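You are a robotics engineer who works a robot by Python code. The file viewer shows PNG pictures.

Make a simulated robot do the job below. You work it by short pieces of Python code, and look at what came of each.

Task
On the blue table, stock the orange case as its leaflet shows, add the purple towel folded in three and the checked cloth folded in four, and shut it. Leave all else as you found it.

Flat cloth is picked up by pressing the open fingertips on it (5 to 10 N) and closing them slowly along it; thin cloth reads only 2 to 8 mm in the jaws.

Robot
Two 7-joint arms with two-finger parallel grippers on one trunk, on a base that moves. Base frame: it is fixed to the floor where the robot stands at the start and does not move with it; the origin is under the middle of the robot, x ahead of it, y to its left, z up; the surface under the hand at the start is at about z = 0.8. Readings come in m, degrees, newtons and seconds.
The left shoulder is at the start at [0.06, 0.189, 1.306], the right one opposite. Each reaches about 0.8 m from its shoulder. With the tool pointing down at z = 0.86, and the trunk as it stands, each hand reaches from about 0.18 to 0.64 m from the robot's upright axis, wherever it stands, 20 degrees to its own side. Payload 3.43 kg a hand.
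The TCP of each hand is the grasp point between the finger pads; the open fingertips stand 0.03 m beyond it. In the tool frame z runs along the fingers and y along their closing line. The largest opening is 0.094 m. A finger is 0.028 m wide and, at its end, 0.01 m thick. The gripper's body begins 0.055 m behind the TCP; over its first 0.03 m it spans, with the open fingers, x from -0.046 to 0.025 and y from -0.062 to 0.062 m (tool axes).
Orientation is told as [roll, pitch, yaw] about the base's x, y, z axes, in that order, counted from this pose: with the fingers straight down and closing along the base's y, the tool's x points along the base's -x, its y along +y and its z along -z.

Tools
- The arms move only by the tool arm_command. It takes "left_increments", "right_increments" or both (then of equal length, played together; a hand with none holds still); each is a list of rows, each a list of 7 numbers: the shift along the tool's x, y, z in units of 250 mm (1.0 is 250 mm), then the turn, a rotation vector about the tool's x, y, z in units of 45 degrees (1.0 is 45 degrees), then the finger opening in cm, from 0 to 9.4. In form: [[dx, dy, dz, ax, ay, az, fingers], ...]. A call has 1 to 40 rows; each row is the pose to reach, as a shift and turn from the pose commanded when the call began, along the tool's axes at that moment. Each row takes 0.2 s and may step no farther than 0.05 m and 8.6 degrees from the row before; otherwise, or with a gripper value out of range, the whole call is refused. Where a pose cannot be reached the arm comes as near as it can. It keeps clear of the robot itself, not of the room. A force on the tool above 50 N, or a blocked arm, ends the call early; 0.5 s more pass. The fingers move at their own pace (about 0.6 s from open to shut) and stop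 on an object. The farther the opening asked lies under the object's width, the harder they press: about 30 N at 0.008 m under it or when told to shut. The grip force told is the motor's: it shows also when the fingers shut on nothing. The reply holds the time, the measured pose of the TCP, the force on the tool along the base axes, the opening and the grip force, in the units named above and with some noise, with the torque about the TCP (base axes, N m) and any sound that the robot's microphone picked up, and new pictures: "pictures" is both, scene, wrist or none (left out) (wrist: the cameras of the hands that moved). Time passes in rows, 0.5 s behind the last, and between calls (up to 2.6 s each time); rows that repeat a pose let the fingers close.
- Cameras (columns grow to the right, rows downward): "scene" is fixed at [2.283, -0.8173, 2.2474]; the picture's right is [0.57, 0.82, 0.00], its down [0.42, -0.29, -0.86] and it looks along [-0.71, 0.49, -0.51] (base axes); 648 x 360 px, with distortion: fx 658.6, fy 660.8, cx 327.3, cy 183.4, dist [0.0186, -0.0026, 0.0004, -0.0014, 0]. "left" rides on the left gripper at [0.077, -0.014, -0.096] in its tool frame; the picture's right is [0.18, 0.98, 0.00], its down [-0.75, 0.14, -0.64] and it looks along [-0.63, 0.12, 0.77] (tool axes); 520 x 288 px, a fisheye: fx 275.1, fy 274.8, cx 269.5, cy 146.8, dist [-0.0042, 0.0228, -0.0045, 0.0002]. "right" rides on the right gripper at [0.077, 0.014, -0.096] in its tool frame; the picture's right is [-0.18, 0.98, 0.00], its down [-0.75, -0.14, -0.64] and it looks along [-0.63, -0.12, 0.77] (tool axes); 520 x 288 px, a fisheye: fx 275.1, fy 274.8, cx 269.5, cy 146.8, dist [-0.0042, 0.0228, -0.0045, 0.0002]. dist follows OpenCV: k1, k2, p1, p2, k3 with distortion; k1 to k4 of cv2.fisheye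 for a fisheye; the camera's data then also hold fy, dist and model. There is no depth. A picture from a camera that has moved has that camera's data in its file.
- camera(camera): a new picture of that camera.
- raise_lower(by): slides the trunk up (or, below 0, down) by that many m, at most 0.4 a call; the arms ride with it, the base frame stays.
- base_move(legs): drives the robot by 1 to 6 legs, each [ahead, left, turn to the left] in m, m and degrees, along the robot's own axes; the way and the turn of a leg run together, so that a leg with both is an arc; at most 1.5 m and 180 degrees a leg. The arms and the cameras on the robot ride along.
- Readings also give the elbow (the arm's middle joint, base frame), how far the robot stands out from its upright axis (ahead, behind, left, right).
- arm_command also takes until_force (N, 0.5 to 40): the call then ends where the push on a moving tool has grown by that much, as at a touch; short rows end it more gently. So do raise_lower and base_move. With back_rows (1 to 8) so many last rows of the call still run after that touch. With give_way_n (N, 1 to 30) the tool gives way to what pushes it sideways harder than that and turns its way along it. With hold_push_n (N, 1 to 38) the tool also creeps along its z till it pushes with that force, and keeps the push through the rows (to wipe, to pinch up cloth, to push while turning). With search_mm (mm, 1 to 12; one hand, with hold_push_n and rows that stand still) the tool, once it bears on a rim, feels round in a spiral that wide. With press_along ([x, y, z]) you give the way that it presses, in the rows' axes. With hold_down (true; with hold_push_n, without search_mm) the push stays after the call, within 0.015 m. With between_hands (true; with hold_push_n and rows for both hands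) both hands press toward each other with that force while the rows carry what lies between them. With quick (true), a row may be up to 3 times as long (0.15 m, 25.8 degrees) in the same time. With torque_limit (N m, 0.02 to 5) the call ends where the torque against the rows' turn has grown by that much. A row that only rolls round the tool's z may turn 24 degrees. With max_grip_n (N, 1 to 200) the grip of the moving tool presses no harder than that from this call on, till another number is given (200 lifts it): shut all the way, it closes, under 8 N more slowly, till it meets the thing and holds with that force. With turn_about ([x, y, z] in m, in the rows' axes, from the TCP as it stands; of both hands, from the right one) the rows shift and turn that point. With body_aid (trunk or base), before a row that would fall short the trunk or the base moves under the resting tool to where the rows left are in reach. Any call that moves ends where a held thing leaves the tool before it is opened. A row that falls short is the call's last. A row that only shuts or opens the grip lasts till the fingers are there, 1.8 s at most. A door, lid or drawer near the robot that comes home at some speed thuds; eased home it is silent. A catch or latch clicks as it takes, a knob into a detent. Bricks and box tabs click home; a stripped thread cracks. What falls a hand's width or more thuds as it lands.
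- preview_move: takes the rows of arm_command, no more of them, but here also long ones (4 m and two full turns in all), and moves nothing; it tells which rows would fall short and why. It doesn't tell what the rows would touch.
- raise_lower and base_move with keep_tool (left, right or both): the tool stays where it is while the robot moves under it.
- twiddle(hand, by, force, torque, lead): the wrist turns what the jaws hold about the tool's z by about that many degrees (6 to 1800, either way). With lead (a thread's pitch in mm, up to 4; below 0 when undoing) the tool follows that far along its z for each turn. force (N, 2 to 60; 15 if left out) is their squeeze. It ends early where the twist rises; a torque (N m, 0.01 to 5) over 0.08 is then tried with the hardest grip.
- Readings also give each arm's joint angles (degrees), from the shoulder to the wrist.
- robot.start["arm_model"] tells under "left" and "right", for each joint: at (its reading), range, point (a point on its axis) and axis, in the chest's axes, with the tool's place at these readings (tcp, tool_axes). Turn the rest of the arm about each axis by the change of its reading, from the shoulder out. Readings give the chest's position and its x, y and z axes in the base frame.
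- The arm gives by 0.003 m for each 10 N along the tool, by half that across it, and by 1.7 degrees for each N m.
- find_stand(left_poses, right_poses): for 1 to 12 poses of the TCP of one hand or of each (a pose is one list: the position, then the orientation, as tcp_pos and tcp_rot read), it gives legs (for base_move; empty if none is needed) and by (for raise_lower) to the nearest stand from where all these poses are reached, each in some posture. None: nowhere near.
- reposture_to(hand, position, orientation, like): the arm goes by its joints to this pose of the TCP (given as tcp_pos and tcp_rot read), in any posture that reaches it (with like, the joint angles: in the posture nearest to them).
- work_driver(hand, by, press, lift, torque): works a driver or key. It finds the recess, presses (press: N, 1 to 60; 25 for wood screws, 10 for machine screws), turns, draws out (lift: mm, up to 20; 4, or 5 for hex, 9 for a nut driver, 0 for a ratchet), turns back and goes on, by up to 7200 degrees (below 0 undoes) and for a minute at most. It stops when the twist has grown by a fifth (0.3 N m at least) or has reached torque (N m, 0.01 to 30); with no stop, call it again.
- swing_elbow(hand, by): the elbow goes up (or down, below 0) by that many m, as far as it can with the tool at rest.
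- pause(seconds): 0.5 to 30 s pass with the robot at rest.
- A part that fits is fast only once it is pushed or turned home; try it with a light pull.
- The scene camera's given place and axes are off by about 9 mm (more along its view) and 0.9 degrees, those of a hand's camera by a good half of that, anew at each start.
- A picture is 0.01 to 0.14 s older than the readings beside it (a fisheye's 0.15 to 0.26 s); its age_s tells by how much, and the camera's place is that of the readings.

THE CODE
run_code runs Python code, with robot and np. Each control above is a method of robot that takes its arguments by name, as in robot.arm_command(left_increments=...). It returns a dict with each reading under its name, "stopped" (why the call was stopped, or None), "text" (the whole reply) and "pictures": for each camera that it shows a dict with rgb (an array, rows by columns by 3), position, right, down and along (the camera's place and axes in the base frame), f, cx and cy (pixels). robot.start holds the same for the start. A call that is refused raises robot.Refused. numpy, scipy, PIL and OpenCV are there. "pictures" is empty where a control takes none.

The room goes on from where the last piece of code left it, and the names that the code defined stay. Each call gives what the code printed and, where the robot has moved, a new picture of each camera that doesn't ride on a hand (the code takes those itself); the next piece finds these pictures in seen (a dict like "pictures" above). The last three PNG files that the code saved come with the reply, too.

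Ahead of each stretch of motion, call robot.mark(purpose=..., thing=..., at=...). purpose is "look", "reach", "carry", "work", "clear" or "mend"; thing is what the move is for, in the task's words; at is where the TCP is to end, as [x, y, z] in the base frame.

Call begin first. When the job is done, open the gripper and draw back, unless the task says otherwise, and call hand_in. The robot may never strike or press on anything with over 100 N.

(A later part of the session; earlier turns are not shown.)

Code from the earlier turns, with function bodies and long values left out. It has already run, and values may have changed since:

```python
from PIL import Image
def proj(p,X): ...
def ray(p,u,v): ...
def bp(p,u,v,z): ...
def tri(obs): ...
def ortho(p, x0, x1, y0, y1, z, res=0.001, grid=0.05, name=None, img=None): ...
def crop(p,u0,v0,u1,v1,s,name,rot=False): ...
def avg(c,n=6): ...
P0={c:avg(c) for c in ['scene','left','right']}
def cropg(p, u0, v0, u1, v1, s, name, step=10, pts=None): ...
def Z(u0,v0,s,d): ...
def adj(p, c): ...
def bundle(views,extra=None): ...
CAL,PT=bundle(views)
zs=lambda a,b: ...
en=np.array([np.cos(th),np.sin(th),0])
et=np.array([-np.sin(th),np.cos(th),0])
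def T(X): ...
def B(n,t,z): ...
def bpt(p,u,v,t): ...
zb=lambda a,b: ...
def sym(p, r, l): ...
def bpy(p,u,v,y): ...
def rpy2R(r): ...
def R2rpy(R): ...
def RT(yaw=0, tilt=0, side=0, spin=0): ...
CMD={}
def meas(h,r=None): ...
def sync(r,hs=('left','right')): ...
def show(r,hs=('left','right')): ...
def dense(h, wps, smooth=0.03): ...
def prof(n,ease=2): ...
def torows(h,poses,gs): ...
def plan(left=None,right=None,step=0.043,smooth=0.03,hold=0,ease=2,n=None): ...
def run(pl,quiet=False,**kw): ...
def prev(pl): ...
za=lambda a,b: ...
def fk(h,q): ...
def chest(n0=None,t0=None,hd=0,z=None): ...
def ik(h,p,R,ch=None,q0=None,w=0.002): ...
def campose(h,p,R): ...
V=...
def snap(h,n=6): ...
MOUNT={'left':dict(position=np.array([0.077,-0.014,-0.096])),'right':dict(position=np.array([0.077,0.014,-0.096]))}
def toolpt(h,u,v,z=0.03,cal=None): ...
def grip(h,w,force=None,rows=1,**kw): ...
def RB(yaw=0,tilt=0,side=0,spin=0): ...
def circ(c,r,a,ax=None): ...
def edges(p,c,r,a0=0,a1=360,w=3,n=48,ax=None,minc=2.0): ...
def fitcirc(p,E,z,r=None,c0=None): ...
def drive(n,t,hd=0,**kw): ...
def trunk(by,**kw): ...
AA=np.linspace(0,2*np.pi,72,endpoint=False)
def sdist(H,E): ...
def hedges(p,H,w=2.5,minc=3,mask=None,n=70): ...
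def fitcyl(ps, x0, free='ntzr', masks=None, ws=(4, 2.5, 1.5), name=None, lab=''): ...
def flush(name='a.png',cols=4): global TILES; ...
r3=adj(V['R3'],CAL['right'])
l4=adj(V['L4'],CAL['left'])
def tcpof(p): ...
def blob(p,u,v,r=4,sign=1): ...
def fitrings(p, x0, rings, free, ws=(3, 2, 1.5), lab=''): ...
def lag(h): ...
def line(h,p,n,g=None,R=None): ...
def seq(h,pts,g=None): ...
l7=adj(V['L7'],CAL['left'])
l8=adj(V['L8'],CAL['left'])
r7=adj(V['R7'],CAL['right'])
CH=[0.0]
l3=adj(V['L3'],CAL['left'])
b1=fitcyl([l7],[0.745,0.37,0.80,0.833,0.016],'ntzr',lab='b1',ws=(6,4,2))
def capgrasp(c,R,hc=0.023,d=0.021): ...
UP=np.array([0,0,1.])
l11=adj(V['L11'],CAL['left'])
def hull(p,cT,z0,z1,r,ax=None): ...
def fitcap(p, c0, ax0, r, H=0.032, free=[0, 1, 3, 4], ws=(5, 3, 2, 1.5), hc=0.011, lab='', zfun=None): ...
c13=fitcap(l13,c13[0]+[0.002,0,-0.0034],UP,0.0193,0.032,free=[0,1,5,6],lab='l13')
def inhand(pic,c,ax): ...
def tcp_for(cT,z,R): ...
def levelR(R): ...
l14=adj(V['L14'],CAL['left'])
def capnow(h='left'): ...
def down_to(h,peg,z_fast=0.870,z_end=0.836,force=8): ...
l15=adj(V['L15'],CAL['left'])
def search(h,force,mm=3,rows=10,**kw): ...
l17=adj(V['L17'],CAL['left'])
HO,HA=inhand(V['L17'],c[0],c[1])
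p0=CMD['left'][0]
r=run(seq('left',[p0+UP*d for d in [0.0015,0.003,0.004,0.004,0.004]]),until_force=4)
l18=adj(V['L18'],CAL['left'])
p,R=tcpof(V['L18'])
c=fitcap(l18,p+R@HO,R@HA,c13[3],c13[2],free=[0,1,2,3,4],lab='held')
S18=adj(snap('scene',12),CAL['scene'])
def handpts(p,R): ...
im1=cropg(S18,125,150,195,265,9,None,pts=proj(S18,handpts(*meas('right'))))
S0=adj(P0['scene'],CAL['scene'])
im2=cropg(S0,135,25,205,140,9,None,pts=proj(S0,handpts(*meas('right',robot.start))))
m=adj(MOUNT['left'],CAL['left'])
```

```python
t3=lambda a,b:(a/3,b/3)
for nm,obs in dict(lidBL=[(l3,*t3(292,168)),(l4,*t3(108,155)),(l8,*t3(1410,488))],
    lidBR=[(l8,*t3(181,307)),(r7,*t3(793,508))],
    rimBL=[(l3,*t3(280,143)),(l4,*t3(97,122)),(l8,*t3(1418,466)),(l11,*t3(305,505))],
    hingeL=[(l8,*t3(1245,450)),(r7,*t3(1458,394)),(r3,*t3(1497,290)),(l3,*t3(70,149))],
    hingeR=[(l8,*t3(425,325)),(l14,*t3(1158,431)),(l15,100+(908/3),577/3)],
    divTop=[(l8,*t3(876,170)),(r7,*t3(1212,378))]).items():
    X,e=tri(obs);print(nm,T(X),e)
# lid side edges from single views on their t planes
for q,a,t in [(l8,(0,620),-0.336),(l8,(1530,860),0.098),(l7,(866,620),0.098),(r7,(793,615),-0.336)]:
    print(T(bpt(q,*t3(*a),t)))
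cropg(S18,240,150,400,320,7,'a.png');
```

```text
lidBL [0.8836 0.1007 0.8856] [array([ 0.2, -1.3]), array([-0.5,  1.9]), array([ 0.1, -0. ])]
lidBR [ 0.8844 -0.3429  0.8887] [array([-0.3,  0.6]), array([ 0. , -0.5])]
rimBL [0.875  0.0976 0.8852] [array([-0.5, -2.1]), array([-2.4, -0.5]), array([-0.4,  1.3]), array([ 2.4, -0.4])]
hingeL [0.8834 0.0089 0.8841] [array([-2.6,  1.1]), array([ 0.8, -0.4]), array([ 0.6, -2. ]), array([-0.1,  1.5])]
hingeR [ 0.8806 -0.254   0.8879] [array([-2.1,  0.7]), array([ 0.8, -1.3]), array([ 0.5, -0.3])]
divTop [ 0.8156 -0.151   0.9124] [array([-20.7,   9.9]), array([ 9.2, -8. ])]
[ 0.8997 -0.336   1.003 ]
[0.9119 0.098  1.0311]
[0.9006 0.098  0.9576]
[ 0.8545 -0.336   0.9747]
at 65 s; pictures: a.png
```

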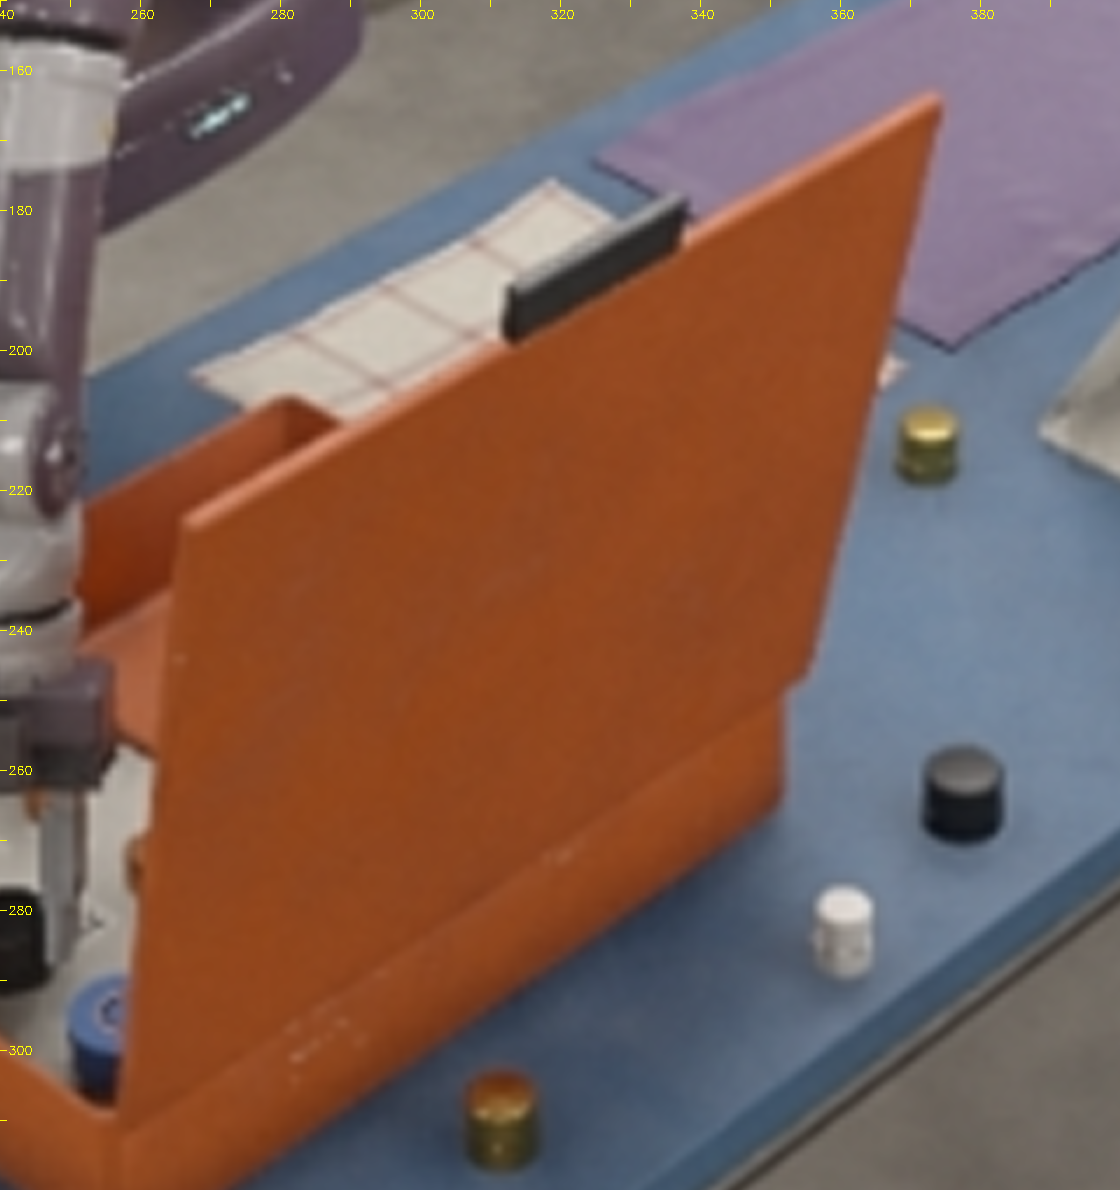

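```python
def boxpts(x0,x1,y0,y1,z0,z1,s=0.012):
    g=[np.linspace(a,b,max(2,int(np.ceil((b-a)/s))+1)) for a,b in((x0,x1),(y0,y1),(z0,z1))]
    P=np.stack(np.meshgrid(*g,indexing='ij'),-1).reshape(-1,3)
    on=(np.isclose(P,[x0,y0,z0])|np.isclose(P,[x1,y1,z1])).any(1);return P[on]
def handmodel(h,w):
    cy=-0.014 if h=='left' else 0.014;parts={}
    parts['fing']=np.concatenate([boxpts(-0.010,0.010,*sorted([s*w/2,s*(w/2+0.010)]),0.0,0.03,0.008) for s in(1,-1)]+[boxpts(-0.014,0.014,*sorted([s*w/2,s*(w/2+0.017)]),-0.06,0.012) for s in(1,-1)])
    parts['body']=np.concatenate([boxpts(-0.027,0.027,-0.05,0.05,-0.102,-0.055),boxpts(-0.046,0,-0.018,0.018,-0.09,-0.055)])
    parts['cam']=boxpts(0.025,0.098,cy-0.022,cy+0.022,-0.12,-0.08)
    a=np.linspace(0,2*np.pi,16,endpoint=False)
    parts['wrist']=np.concatenate([np.stack([r_*np.cos(a),r_*np.sin(a),np.full(16,z)],1) for z,r_ in[(z,0.037) for z in np.arange(-0.10,-0.17,-0.012)]+[(z,0.05) for z in np.arange(-0.18,-0.235,-0.012)]])
    return parts
MT=np.stack([en,et,UP])
HN,HZ=0.881,0.886;CASE=dict(n0=0.525,n1=0.879,t0=-0.336,t1=0.099)
def sdbox(P,lo,hi):
    d=np.maximum(np.array(lo)-P,P-np.array(hi));return np.linalg.norm(np.maximum(d,0),axis=1)+np.minimum(d.max(1),0)
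def obst(PT_,phi=101.5,extra=()):
    a=np.radians(phi);u=np.array([-np.cos(a),0,np.sin(a)]);w=np.array([np.sin(a),0,np.cos(a)])
    Q=PT_-[HN,0,HZ];Lc=np.stack([Q@u,Q[:,1],Q@w],1);c=CASE
    o={'lid':np.minimum(sdbox(Lc,[0,c['t0']-0.004,0],[0.36,c['t1']+0.004,0.012]),sdbox(Lc,[0.35,-0.172,0],[0.39,-0.068,0.012]))}
    o['case']=np.min([sdbox(PT_,lo,hi) for lo,hi in[([c['n0'],c['t0'],0.8],[c['n0']+0.006,c['t1'],0.886]),([c['n1']-0.006,c['t0'],0.8],[c['n1'],c['t1'],0.886]),([c['n0'],c['t0'],0.8],[c['n1'],c['t0']+0.006,0.886]),([c['n0'],c['t1']-0.006,0.8],[c['n1'],c['t1'],0.886]),([c['n0'],c['t0'],0.8],[c['n1'],-0.135,0.845]),([c['n0'],-0.142,0.8],[c['n1'],-0.135,0.86])]],0)
    o['table']=PT_[:,2]-0.8
    o['leaflet']=sdbox(PT_,[0.77,0.435,0.8],[0.97,0.87,1.07])
    for nm,lo,hi in extra:o[nm]=sdbox(PT_,lo,hi)
    return o
def clear(h,p,R,w=0.05,phi=101.5,pts=None,extra=(),skip=(('fing','table'),)):
    res={}
    for k,P in handmodel(h,w).items():
        for o,d in obst((P@R.T+p)@MT.T,phi,extra).items():
            if (k,o) not in skip: res[k+'-'+o]=d.min()
    if pts is not None:
        for nm,(i,j,rad) in dict(fore=(3,5,0.045),upper=(2,3,0.055),up0=(1,2,0.055)).items():
            P=np.linspace(pts[i],pts[j],20)@MT.T
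            for o,d in obst(P,phi,extra).items(): res[nm+'-'+o]=d.min()-rad
    return sorted([(round(float(v),3),k) for k,v in res.items()])[:3]
k2=np.array([0.949,0.152])
for yaw in [0,-20,-35,-50,-65]:
  for tilt in [10,18,25]:
    R=RT(yaw,tilt);p=capgrasp(k2,R);q,e,pts=ik('left',p,R,q0=[0,55,25,55,0,30,0]);q2,e2,pts2=ik('left',p+0.07*UP,R,q0=q)
    print(yaw,tilt,round(e,1),round(e2,1),q.round(0),clear('left',p,R,0.056,pts=pts),clear('left',p+0.07*UP,R,0.056,pts=pts2)[:1])
```

```text
0 10 0.0 0.0 [-3. 63. 28. 53. -1. 25.  4.] [(-0.001, 'body-lid'), (-0.001, 'wrist-lid'), (0.004, 'fore-lid')] [(-0.001, 'body-lid')]
0 18 0.0 0.0 [-3. 58. 35. 58. -5. 11.  8.] [(-0.001, 'body-lid'), (0.004, 'wrist-lid'), (0.013, 'cam-lid')] [(-0.001, 'body-lid')]
0 25 0.0 0.0 [ -4.  48.  57.  45. -15.   5.  18.] [(-0.001, 'body-lid'), (0.009, 'fing-lid'), (0.01, 'body-case')] [(-0.001, 'body-lid')]
-20 10 0.0 0.0 [ -2.  63.  29.  52.   7.  27. -25.] [(0.011, 'body-lid'), (0.011, 'wrist-lid'), (0.017, 'fore-lid')] [(0.007, 'body-lid')]
-20 18 0.0 0.0 [ -0.  54.  45.  47.  21.  17. -39.] [(0.011, 'body-lid'), (0.019, 'fing-lid'), (0.024, 'body-case')] [(0.006, 'body-lid')]
-20 25 0.0 0.0 [  1.  46.  70.  26.  32.  16. -50.] [(0.011, 'body-lid'), (0.019, 'fing-lid'), (0.024, 'body-case')] [(0.008, 'body-lid')]
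-35 10 0.0 0.0 [ -1.  64.  29.  49.  12.  30. -44.] [(0.015, 'body-lid'), (0.02, 'wrist-lid'), (0.025, 'fing-lid')] [(0.007, 'body-lid')]
-35 18 0.0 0.0 [  2.  55.  47.  41.  27.  24. -60.] [(0.016, 'body-lid'), (0.025, 'fing-lid'), (0.034, 'body-case')] [(0.011, 'body-lid')]
-35 25 0.0 0.0 [  4.  49.  68.  23.  39.  25. -72.] [(0.019, 'body-lid'), (0.026, 'fing-lid'), (0.035, 'body-case')] [(0.013, 'body-lid')]
-50 10 0.0 0.0 [  0.  65.  29.  47.  14.  34. -62.] [(0.015, 'body-lid'), (0.026, 'fing-lid'), (0.026, 'wrist-lid')] [(0.009, 'body-lid')]
-50 18 0.0 0.0 [  3.  59.  44.  39.  29.  31. -77.] [(0.021, 'body-lid'), (0.03, 'fing-lid'), (0.04, 'body-case')] [(0.015, 'body-lid')]
-50 25 0.0 0.0 [  6.  55.  59.  26.  40.  33. -89.] [(0.024, 'body-lid'), (0.032, 'fing-lid'), (0.042, 'body-case')] [(0.023, 'body-lid')]
-65 10 0.0 0.0 [  1.  68.  27.  44.  15.  38. -78.] [(0.02, 'body-lid'), (0.032, 'fing-lid'), (0.034, 'wrist-lid')] [(0.016, 'body-lid')]
-65 18 0.0 0.0 [  4.  64.  38.  38.  28.  38. -91.] [(0.027, 'body-lid'), (0.037, 'fing-lid'), (0.042, 'fing-case')] [(0.025, 'fing-lid')]
-65 25 0.0 0.0 [   7.   62.   47.   30.   38.   41. -101.] [(0.035, 'body-lid'), (0.04, 'fing-lid'), (0.042, 'fing-case')] [(0.026, 'fing-lid')]
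at 65 s; pictures: none, as the robot has not moved
```

```python
def check(pl,phi=101.5,extra=(),ch=None,skip=(('fing','table'),),verbose=False):
    for h,(ps,gs) in pl.items():
        q=None;worst=[]
        for i,((p,R),g) in enumerate(zip(ps,gs)):
            q,e,pts=ik(h,p,R,ch,q0=q);c=clear(h,p,R,max(g/100,0.02),phi[i] if np.ndim(phi) else phi,pts,extra,skip)
            worst.append((c[0][0],c[0][1],i))
            if verbose or e>1:print('  ',h,i,T(p),round(e,1),q.round(0),c)
        print(h,'clearance',sorted(worst)[:4])
p0=CMD['left'][0]
robot.mark(purpose='work',thing='black cap',at=list(p0-0.004*UP))
pl=seq('left',[p0-0.0042*UP]*2);pl['left'][1][1]=5.2
run(pl);print(capnow())
Rk=RT(-62,24);pg=capgrasp(k2,Rk);pre=pg-0.065*Rk[:,2]
robot.mark(purpose='reach',thing='black cap',at=list(pg))
p0=CMD['left'][0]
pl=plan(left=[(p0+0.075*UP,None),(B(0.77,0.05,0.98),RT(-50,20)),(B(0.86,0.25,0.97),Rk,5.6),(pre+B(0,0.012,0.015),Rk),(pre,Rk)],smooth=0.04,hold=1)
check(pl);r=prev(pl)
```

```text
t 65.6 stopped None base [0.3623, 0.0654, 11.7] chest z 1.2121
  left T [ 0.7315 -0.2721  0.8868] rot [0.0, -19.9, -38.1] F [0.6, -0.4, 0.0] M [0.05, 0.07, -0.01] w 0.052 gf 0.0 q [-56.9, 50.8, 41.3, 49.9, -7.6, 18.2, 13.9]
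   ["left joints allow a turn about the tool's z of: [190.0, -160.0]"]
[ 0.7369 -0.2774  0.8447]
left clearance [(0.018, 'fing-case', 0), (0.025, 'fing-case', 1), (0.044, 'fing-lid', 19), (0.044, 'fing-lid', 20)]
21 rows: every row is in reach
at 66 s; pictures: scene
```

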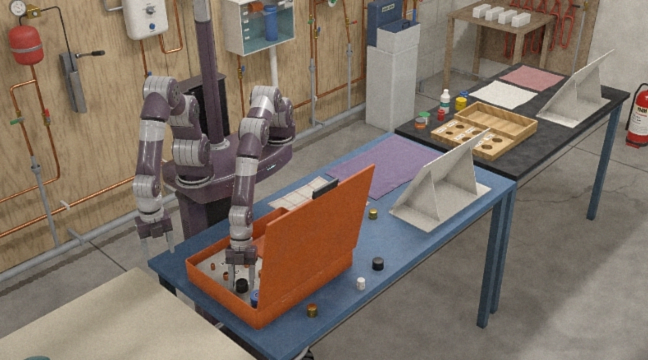

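```python
run(pl)
V['L19']=snap('left');l19=adj(V['L19'],CAL['left']);cropg(V['L19'],0,0,520,288,3,'b.png')
CH[0]='cap'
x=fitcyl([l19],[*k2,0.8,0.8325,0.0192],'nt',lab='k2',ws=(10,6,3,2));fitcyl([l19],x,'nth',lab='k2 h');k2=x
c=fitcap(l19,B(x[0],x[1],0.8),UP,0.0192,0.0325,free=[0,1,2],lab='k2')
flush()
```

```text
t 70.0 stopped None base [0.3623, 0.0654, 11.7] chest z 1.2104
  left T [0.9327 0.1842 0.9003] rot [0.0, -24.2, -50.5] F [0.5, -0.5, 0.0] M [0.07, 0.04, -0.01] w 0.0549 gf 0.1 q [9.5, 44.1, 57.9, 33.7, 35.6, 42.0, -98.0]
   ["left joints allow a turn about the tool's z of: [80.0, -280.0]"]
k2 [0.9475 0.1491 0.8    0.8325 0.0192] dia 0.0384 med 0.29 [49]
k2 h [0.9492 0.1463 0.7957 0.8282 0.0192] dia 0.0384 med 0.12 [62]
k2 bottom [0.9492 0.1465 0.7961] axis(deg n,t) [0. 0.] H 0.0325 r 0.0192 med 0.13 [40, 30, 6, 6]
at 70 s; pictures: scene, b.png, a.png
```

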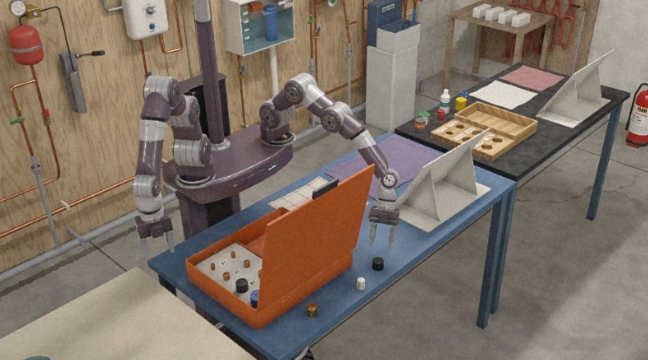

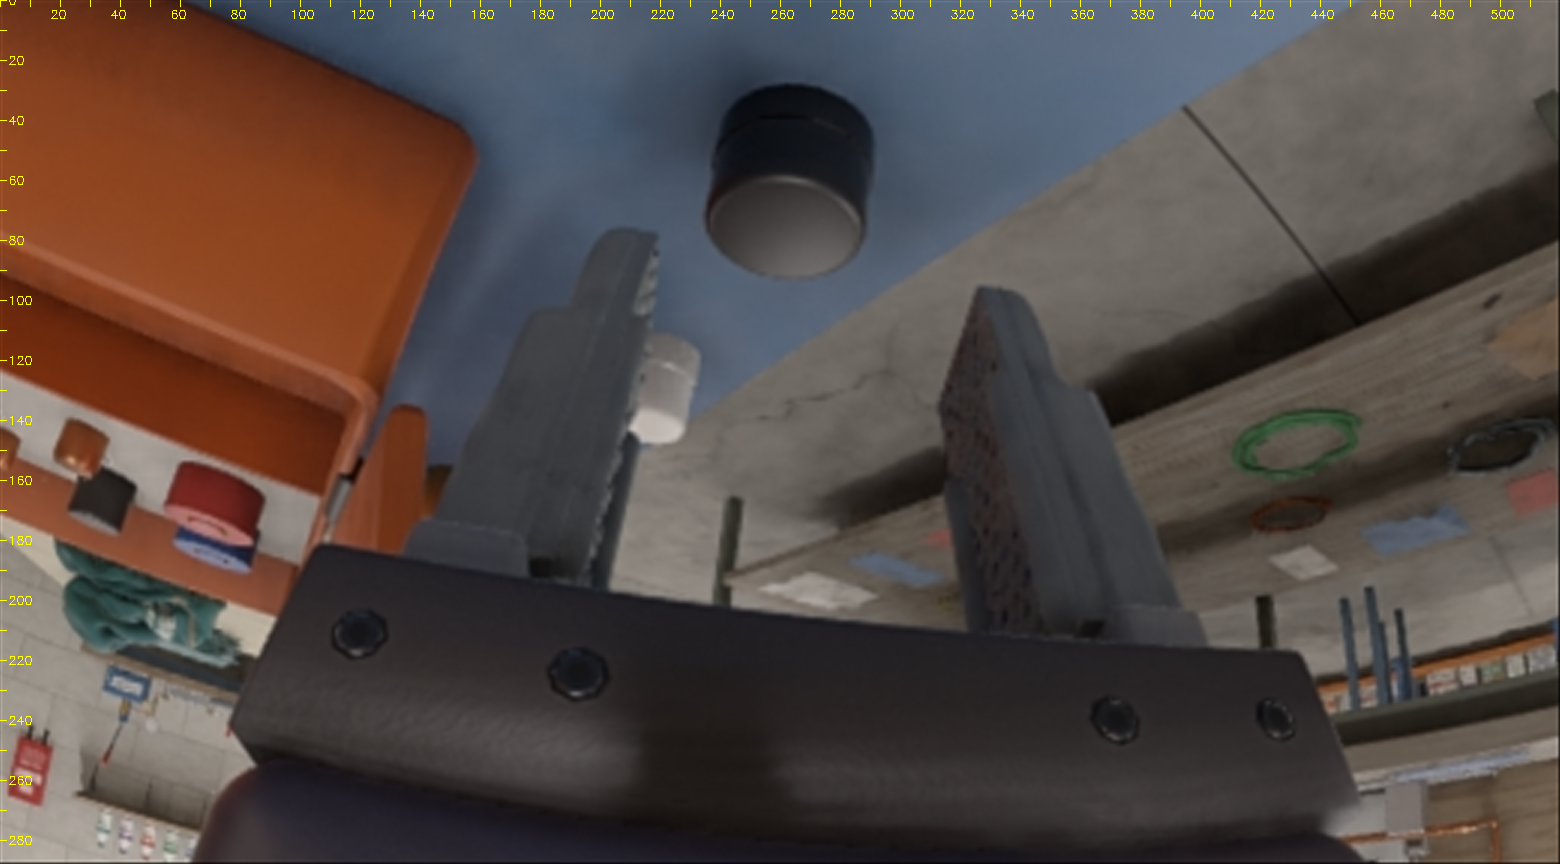

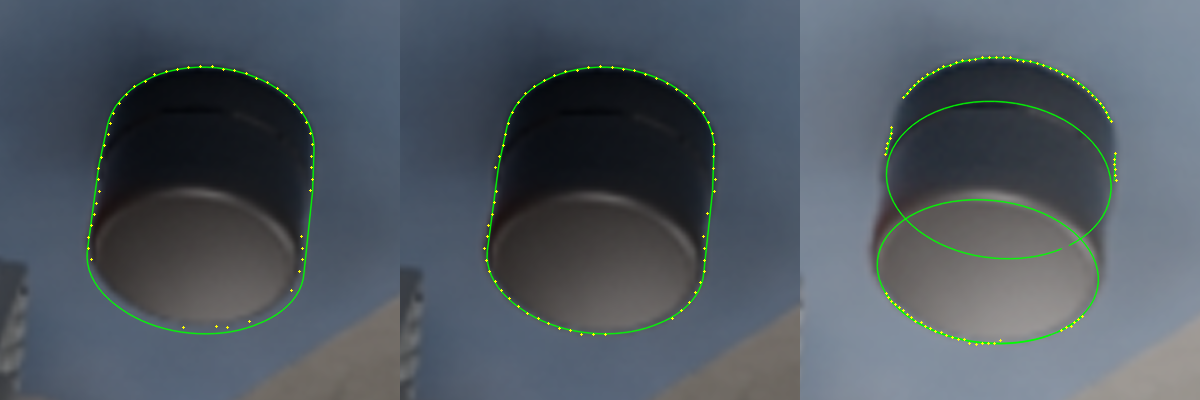

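```python
def pick(h,x,R,force=30,open_=None,hc=0.023,d=0.021):
    pg=B(x[0],x[1],x[2]+hc)-d*R[:,2];e=lag(h)
    pl=plan(**{h:[(pg+e-0.02*R[:,2],R,open_),(pg+e,R,open_)]},step=0.028,smooth=0.01)
    check(pl);run(pl,quiet=True);r=grip(h,0,force=force);return r
def heldfit(h,x,r_,H=0.0325,key='cur'):
    global HO,HA
    V[key]=snap(h);q=adj(V[key],CAL[h])
    c=fitcap(q,B(x[0],x[1],x[2]),UP,r_,H,free=[0,1,2],lab='upright',ws=(8,5,3,2,1.5))
    c2=fitcap(q,c[0],UP,r_,H,free=[0,1,2,3,4],lab='free',ws=(2,1.5))
    HO,HA=inhand(V[key],c[0],c[1]);print('in hand',HO,HA);return c,c2
V['L19']=snap('left');l19=adj(V['L19'],CAL['left'])
k2=fitcyl([l19],k2,'nth',lab='k2 h');TILES=[]
r=pick('left',k2,Rk)
c,c2=heldfit('left',k2,0.0192);flush()
```

```text
k2 h [0.9493 0.1462 0.7956 0.8281 0.0192] dia 0.0384 med 0.17 [60]
left clearance [(0.025, 'body-lid', 3), (0.028, 'body-lid', 2), (0.034, 'fing-lid', 1), (0.039, 'fing-lid', 0)]
t 72.9 stopped None base [0.3623, 0.0654, 11.7] chest z 1.2104
  left T [0.9467 0.154  0.8385] rot [0.0, -24.1, -50.4] F [0.3, -0.6, 0.2] M [0.07, 0.03, 0.0] w 0.0398 gf 30.1 q [5.6, 59.8, 51.1, 26.4, 36.9, 39.1, -96.1]
   ["left joints allow a turn about the tool's z of: [80.0, -280.0]"]
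upright bottom [0.95   0.1498 0.8004] axis(deg n,t) [0. 0.] H 0.0325 r 0.0192 med 0.16 [40, 32, 3, 4]
free bottom [0.9499 0.1501 0.8005] axis(deg n,t) [ 0.2 -0.6] H 0.0325 r 0.0192 med 0.13 [40, 32, 4, 4]
in hand [0.0106 0.0009 0.0369] [-0.4083  0.0015 -0.9128]
at 73 s; pictures: scene, a.png
```

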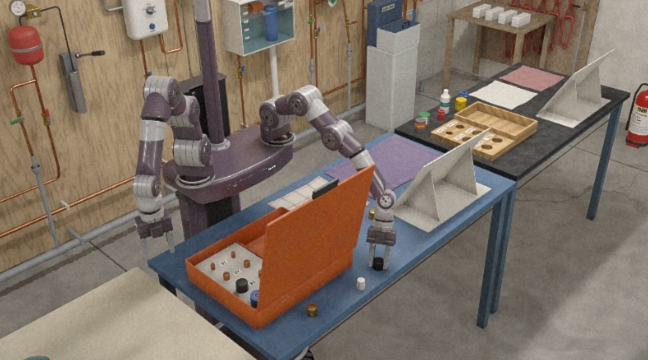

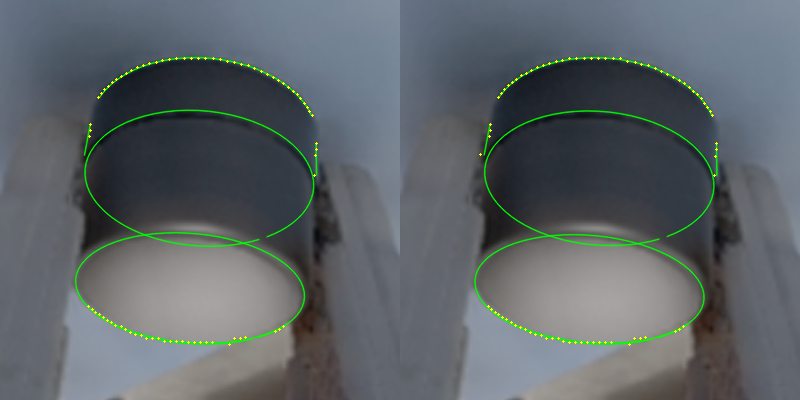

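```python
ZI=0.8448
peg=np.array([0.737,-0.190]);Rp=levelR(RT(-50,24))
robot.mark(purpose='carry',thing='black cap',at=list(tcp_for(peg,ZI,Rp)))
p0=CMD['left'][0];ph=tcp_for(peg,0.915,Rp)
pl=plan(left=[(p0+B(-0.005,0.025,0.04),None),(B(0.86,0.225,0.95),None),(B(0.77,0.06,0.975),RT(-54,24)),(ph,Rp)],smooth=0.04,hold=1)
check(pl);r=prev(pl);assert 'every row' in r['text']
print(proj(campose('left',ph,Rp),[B(*peg,0.866),B(*peg,ZI)]))
run(pl)
def pegfit(h,peg,rp_,rc,key='cur',vmax=56):
    global HO,HA
    V[key]=snap(h);q=adj(V[key],CAL[h]);CH[0]=0.0015
    p,R=tcpof(V[key]);c=fitcap(q,p+R@HO,R@HA,rc,0.0325,free=[0,1,3,4],lab='held');print(inhand(V[key],c[0],c[1]),HO,HA)
    vm=proj(q,circ(c[0],rc+0.001,AA))[:,1].min()
    x=fitcyl([q],[*peg,ZI,ZI+0.0207,rp_],'nt',lab='peg',ws=(9,6,3,2),masks=[lambda u,v:v<vm-3])
    x2=fitcyl([q],x,'ntr',lab='peg r',masks=[lambda u,v:v<vm-3])
    print('cap now',capnow(h));flush();cropg(V[key],0,0,520,288,3,'b.png');return x2
x=pegfit('left',peg,0.0137,0.0192,'L20')
```

```text
left clearance [(0.031, 'body-lid', 0), (0.044, 'body-lid', 1), (0.049, 'fing-case', 7), (0.053, 'fing-case', 8)]
18 rows: every row is in reach
[[279.5612  27.0773]
 [281.0884   8.9763]]
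t 76.9 stopped None base [0.3623, 0.0654, 11.7] chest z 1.2158
  left T [ 0.7333 -0.1852  0.954 ] rot [0.3, -24.4, -38.3] F [0.2, -0.4, -0.5] M [0.04, 0.01, 0.0] w 0.0398 gf 29.9 q [-50.1, 33.3, 35.5, 86.7, 62.2, -0.3, -62.1]
   ["left joints allow a turn about the tool's z of: [330.0, -330.0]"]
held bottom [ 0.7378 -0.1885  0.916 ] axis(deg n,t) [-1.  -1.2] H 0.0325 r 0.0192 med 0.11 [40, 38, 5, 4]
(array([0.0107, 0.0008, 0.0369]), array([-0.4172, -0.0208, -0.9086])) [0.0106 0.0009 0.0369] [-0.4083  0.0015 -0.9128]
peg [ 0.7369 -0.1914  0.8448  0.8655  0.0137] dia 0.0274 med 0.22 [50]
peg r [ 0.7368 -0.1913  0.8448  0.8655  0.0138] dia 0.0276 med 0.18 [49]
cap now [ 0.7377 -0.1888  0.916 ]
at 77 s; pictures: scene, a.png, b.png
```

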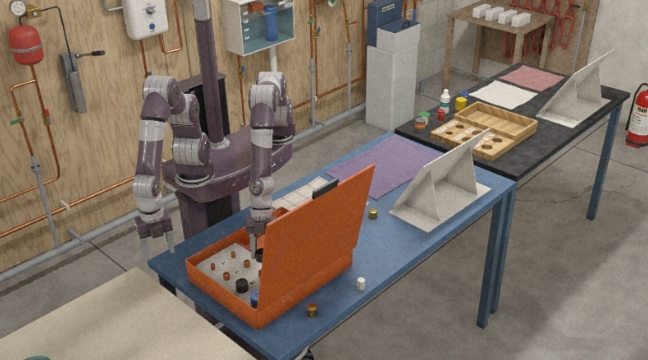

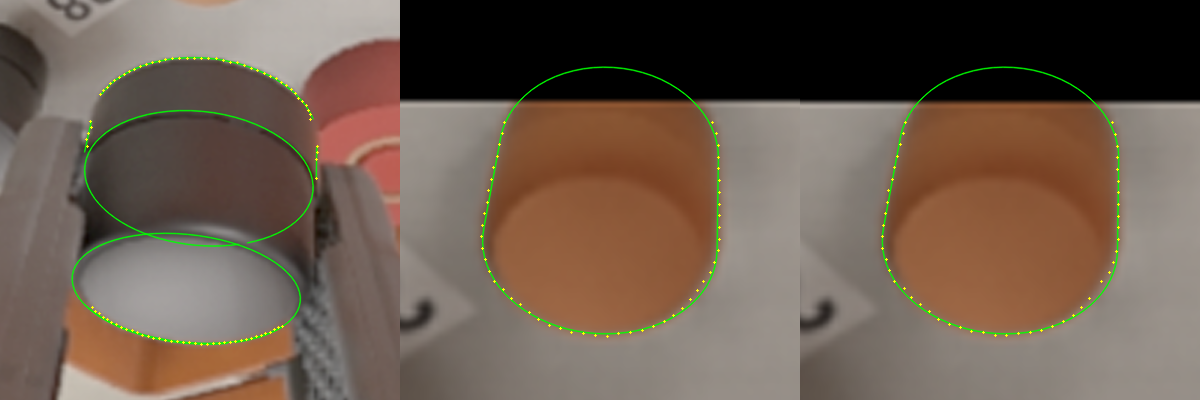

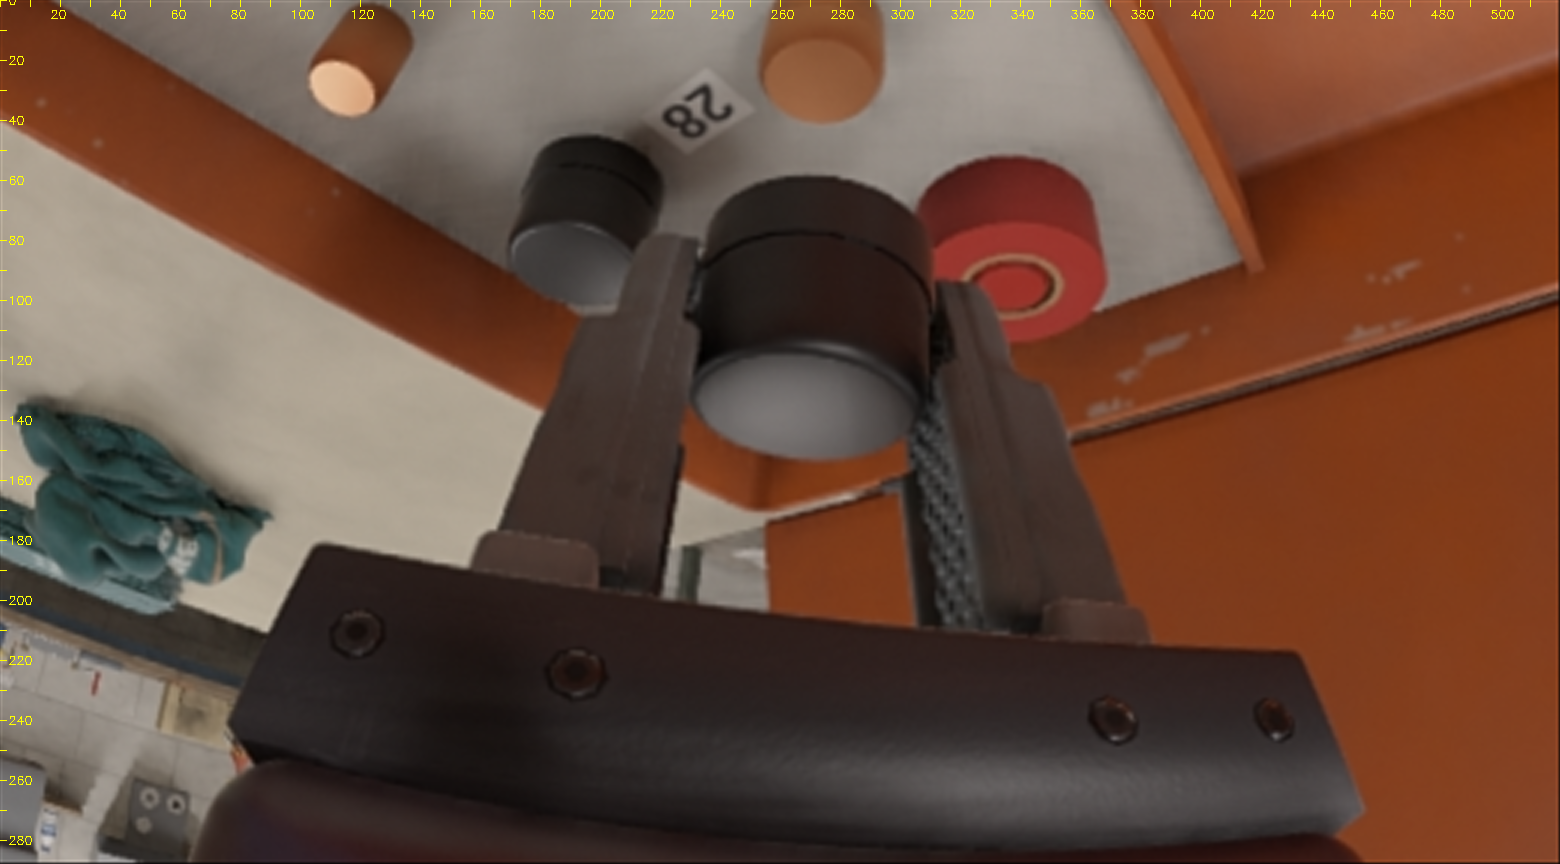

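```python
def to_above(h,peg,z=0.872):
    c=capnow(h);d=B(peg[0]-c[0],peg[1]-c[1],0);p0=CMD[h][0]
    pl=plan(**{h:[(p0+d+UP*(z-c[2])*0.5,None),(p0+d+UP*(z-c[2]),None)]},step=0.022,smooth=0.008,hold=1)
    run(pl,quiet=True);print('above',capnow(h),'peg',peg)
def slide_on(h,peg,force=5,z_end=0.838):
    c=capnow(h);d=B(peg[0]-c[0],peg[1]-c[1],0);p0=CMD[h][0]
    r=run(seq(h,[p0+d+UP*(z-c[2]) for z in np.r_[c[2]-0.001,np.arange(c[2]-0.004,z_end,-0.0045)]]),until_force=force);print('cap',capnow(h));return r
robot.mark(purpose='work',thing='black cap',at=list(tcp_for(x[:2],ZI,Rp)))
to_above('left',x[:2])
x2=pegfit('left',x[:2],0.0138,0.0192,'L21')
tg=(x[:2]+x2[:2])/2
if np.linalg.norm(x2[:2]-x[:2])<0.002:
    r=slide_on('left',tg)
    V['L22']=snap('left');cropg(V['L22'],100,0,520,220,3,'c.png')
```

```text
above [ 0.737  -0.1919  0.8714] peg [ 0.7368 -0.1913]
held bottom [ 0.7371 -0.1915  0.8714] axis(deg n,t) [-0.8 -0.9] H 0.0325 r 0.0192 med 0.10 [40, 37, 3, 2]
(array([0.0107, 0.0008, 0.0369]), array([-0.4154, -0.0142, -0.9095])) [0.0106 0.0009 0.0369] [-0.4083  0.0015 -0.9128]
peg [ 0.7363 -0.1915  0.8448  0.8655  0.0138] dia 0.0276 med 0.13 [31]
peg r [ 0.736  -0.1912  0.8448  0.8655  0.0135] dia 0.0271 med 0.09 [31]
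cap now [ 0.737  -0.1919  0.8714]
t 80.5 stopped stopped in row 8 (left hand): the force on the tool changed by as much as was asked; the commanded pose now lies on the row's line, as far along as the tool got base [0.3623, 0.0654, 11.7] chest z 1.2157
  left T [ 0.7318 -0.1879  0.8826] rot [0.3, -24.4, -38.3] F [0.0, -0.4, -0.5] M [0.05, 0.02, 0.01] w 0.0398 gf 30.4 q [-50.5, 35.8, 56.9, 63.1, 60.3, -0.5, -59.8]
   ["left joints allow a turn about the tool's z of: [330.0, -330.0]", "stopped in row 8 (left hand): the force on the tool changed by as much as was asked; the commanded pose now lies on the row's line, as far along as the tool got"]
cap [ 0.7362 -0.1914  0.8446]
at 80 s; pictures: scene, a.png, b.png, c.png
```

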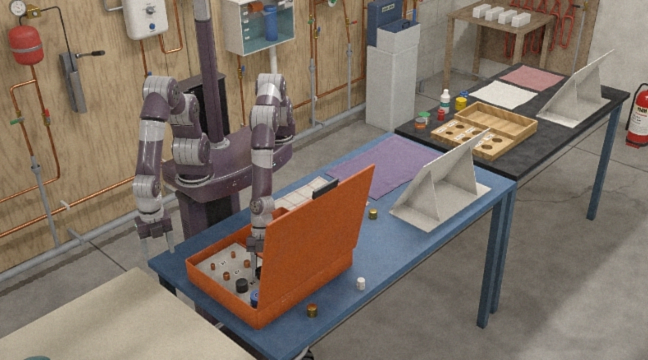

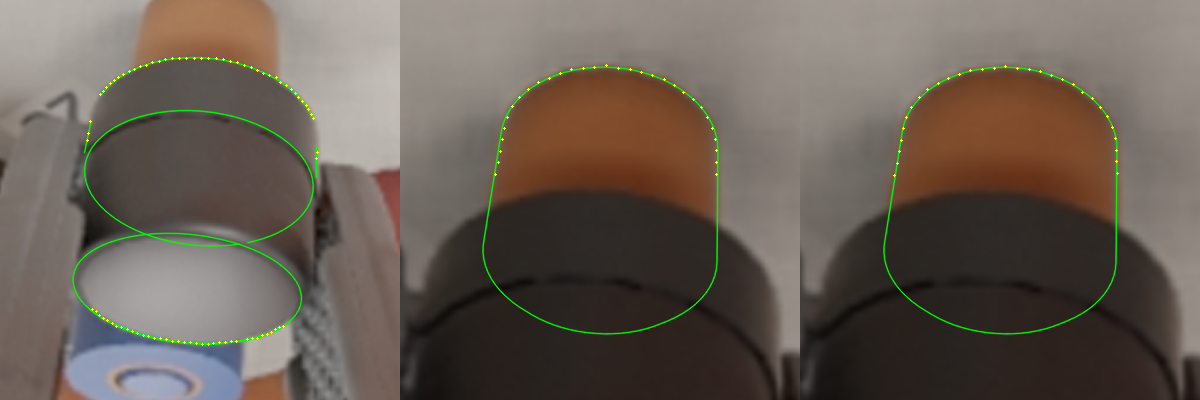

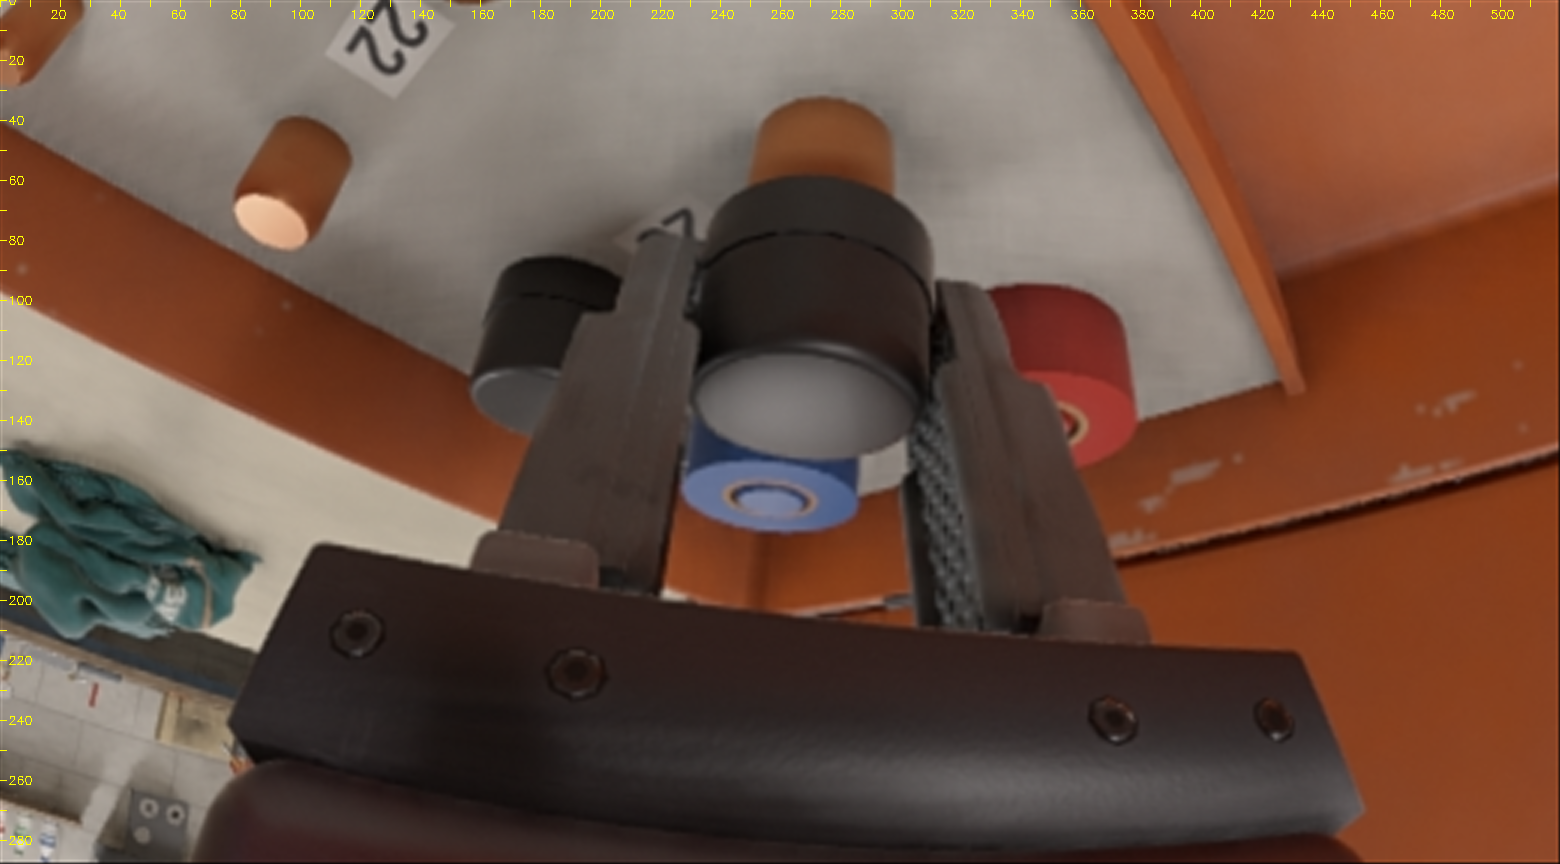

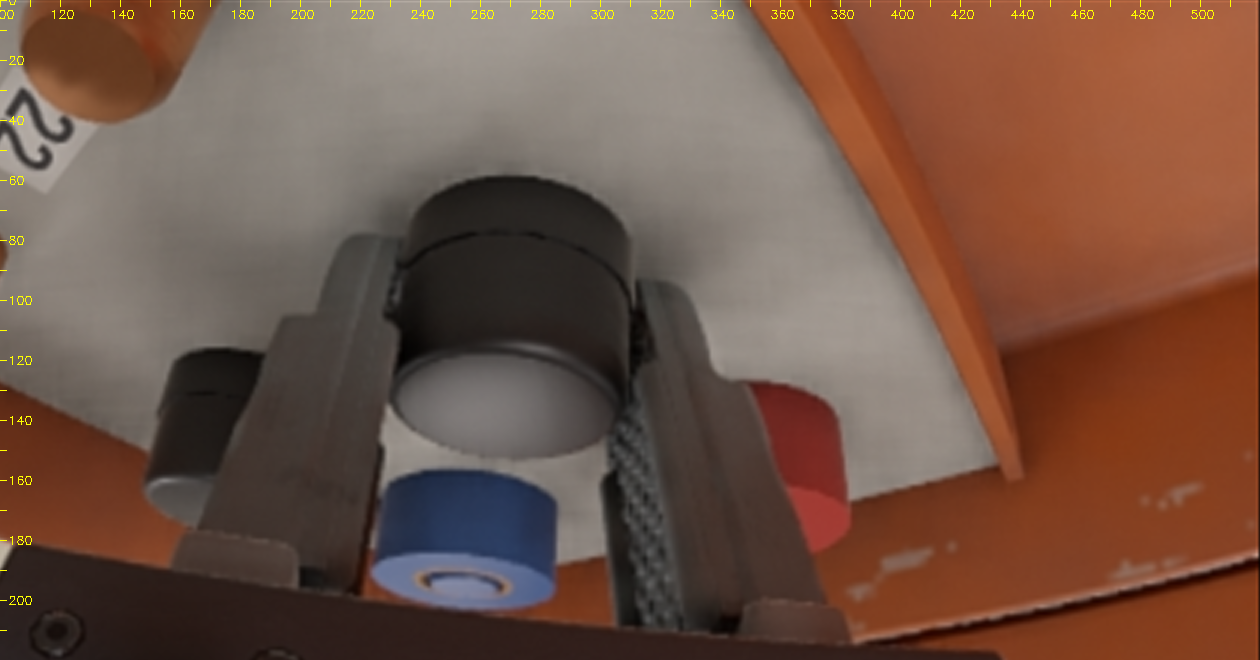

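```python
def letgo(h,w,thing):
    p0=CMD[h][0];robot.mark(purpose='clear',thing=thing,at=list(p0+0.07*UP))
    run(seq(h,[p0],w),quiet=True)
letgo('left',5.2,'black cap')
Rk=RT(-5,8);pg=capgrasp(b1,Rk);pre=pg-0.06*Rk[:,2]
robot.mark(purpose='reach',thing='brass cap',at=list(pg))
p0=CMD['left'][0]
pl=plan(left=[(p0+0.08*UP,None),(B(0.735,0.25,0.975),RT(-12,10)),(pre,Rk,5.2)],smooth=0.045,hold=1)
check(pl);r=prev(pl);assert 'every row' in r['text']
run(pl)
V['L23']=snap('left');l23=adj(V['L23'],CAL['left']);cropg(V['L23'],0,0,520,288,3,'b.png')
CH[0]='cap'
b1=fitcyl([l23],[b1[0],b1[1],0.8,0.8325,0.016],'ntzr',lab='b1',ws=(10,6,3,2))
c=fitcap(l23,B(b1[0],b1[1],0.8),UP,0.016,0.0325,free=[0,1,5,6],lab='b1')
flush()
```

```text
left clearance [(0.02, 'fing-case', 0), (0.025, 'body-leaflet', 17), (0.025, 'body-leaflet', 18), (0.036, 'body-leaflet', 16)]
19 rows: every row is in reach
t 85.8 stopped None base [0.3623, 0.0654, 11.7] chest z 1.2174
  left T [0.7339 0.3672 0.9022] rot [0.1, -7.9, 6.2] F [0.2, -0.2, 0.3] M [0.02, 0.02, 0.0] w 0.052 gf 0.0 q [34.1, 29.2, 46.8, 90.5, 35.0, 8.8, -74.0]
   ["left joints allow a turn about the tool's z of: [120.0, -320.0]"]
b1 [0.7383 0.3704 0.8    0.8354 0.0146] dia 0.0291 med 0.20 [60]
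b1 bottom [0.7399 0.3711 0.8   ] axis(deg n,t) [0. 0.] H 0.0309 r 0.0161 med 0.18 [40, 39, 6, 3]
at 86 s; pictures: scene, b.png, a.png
```

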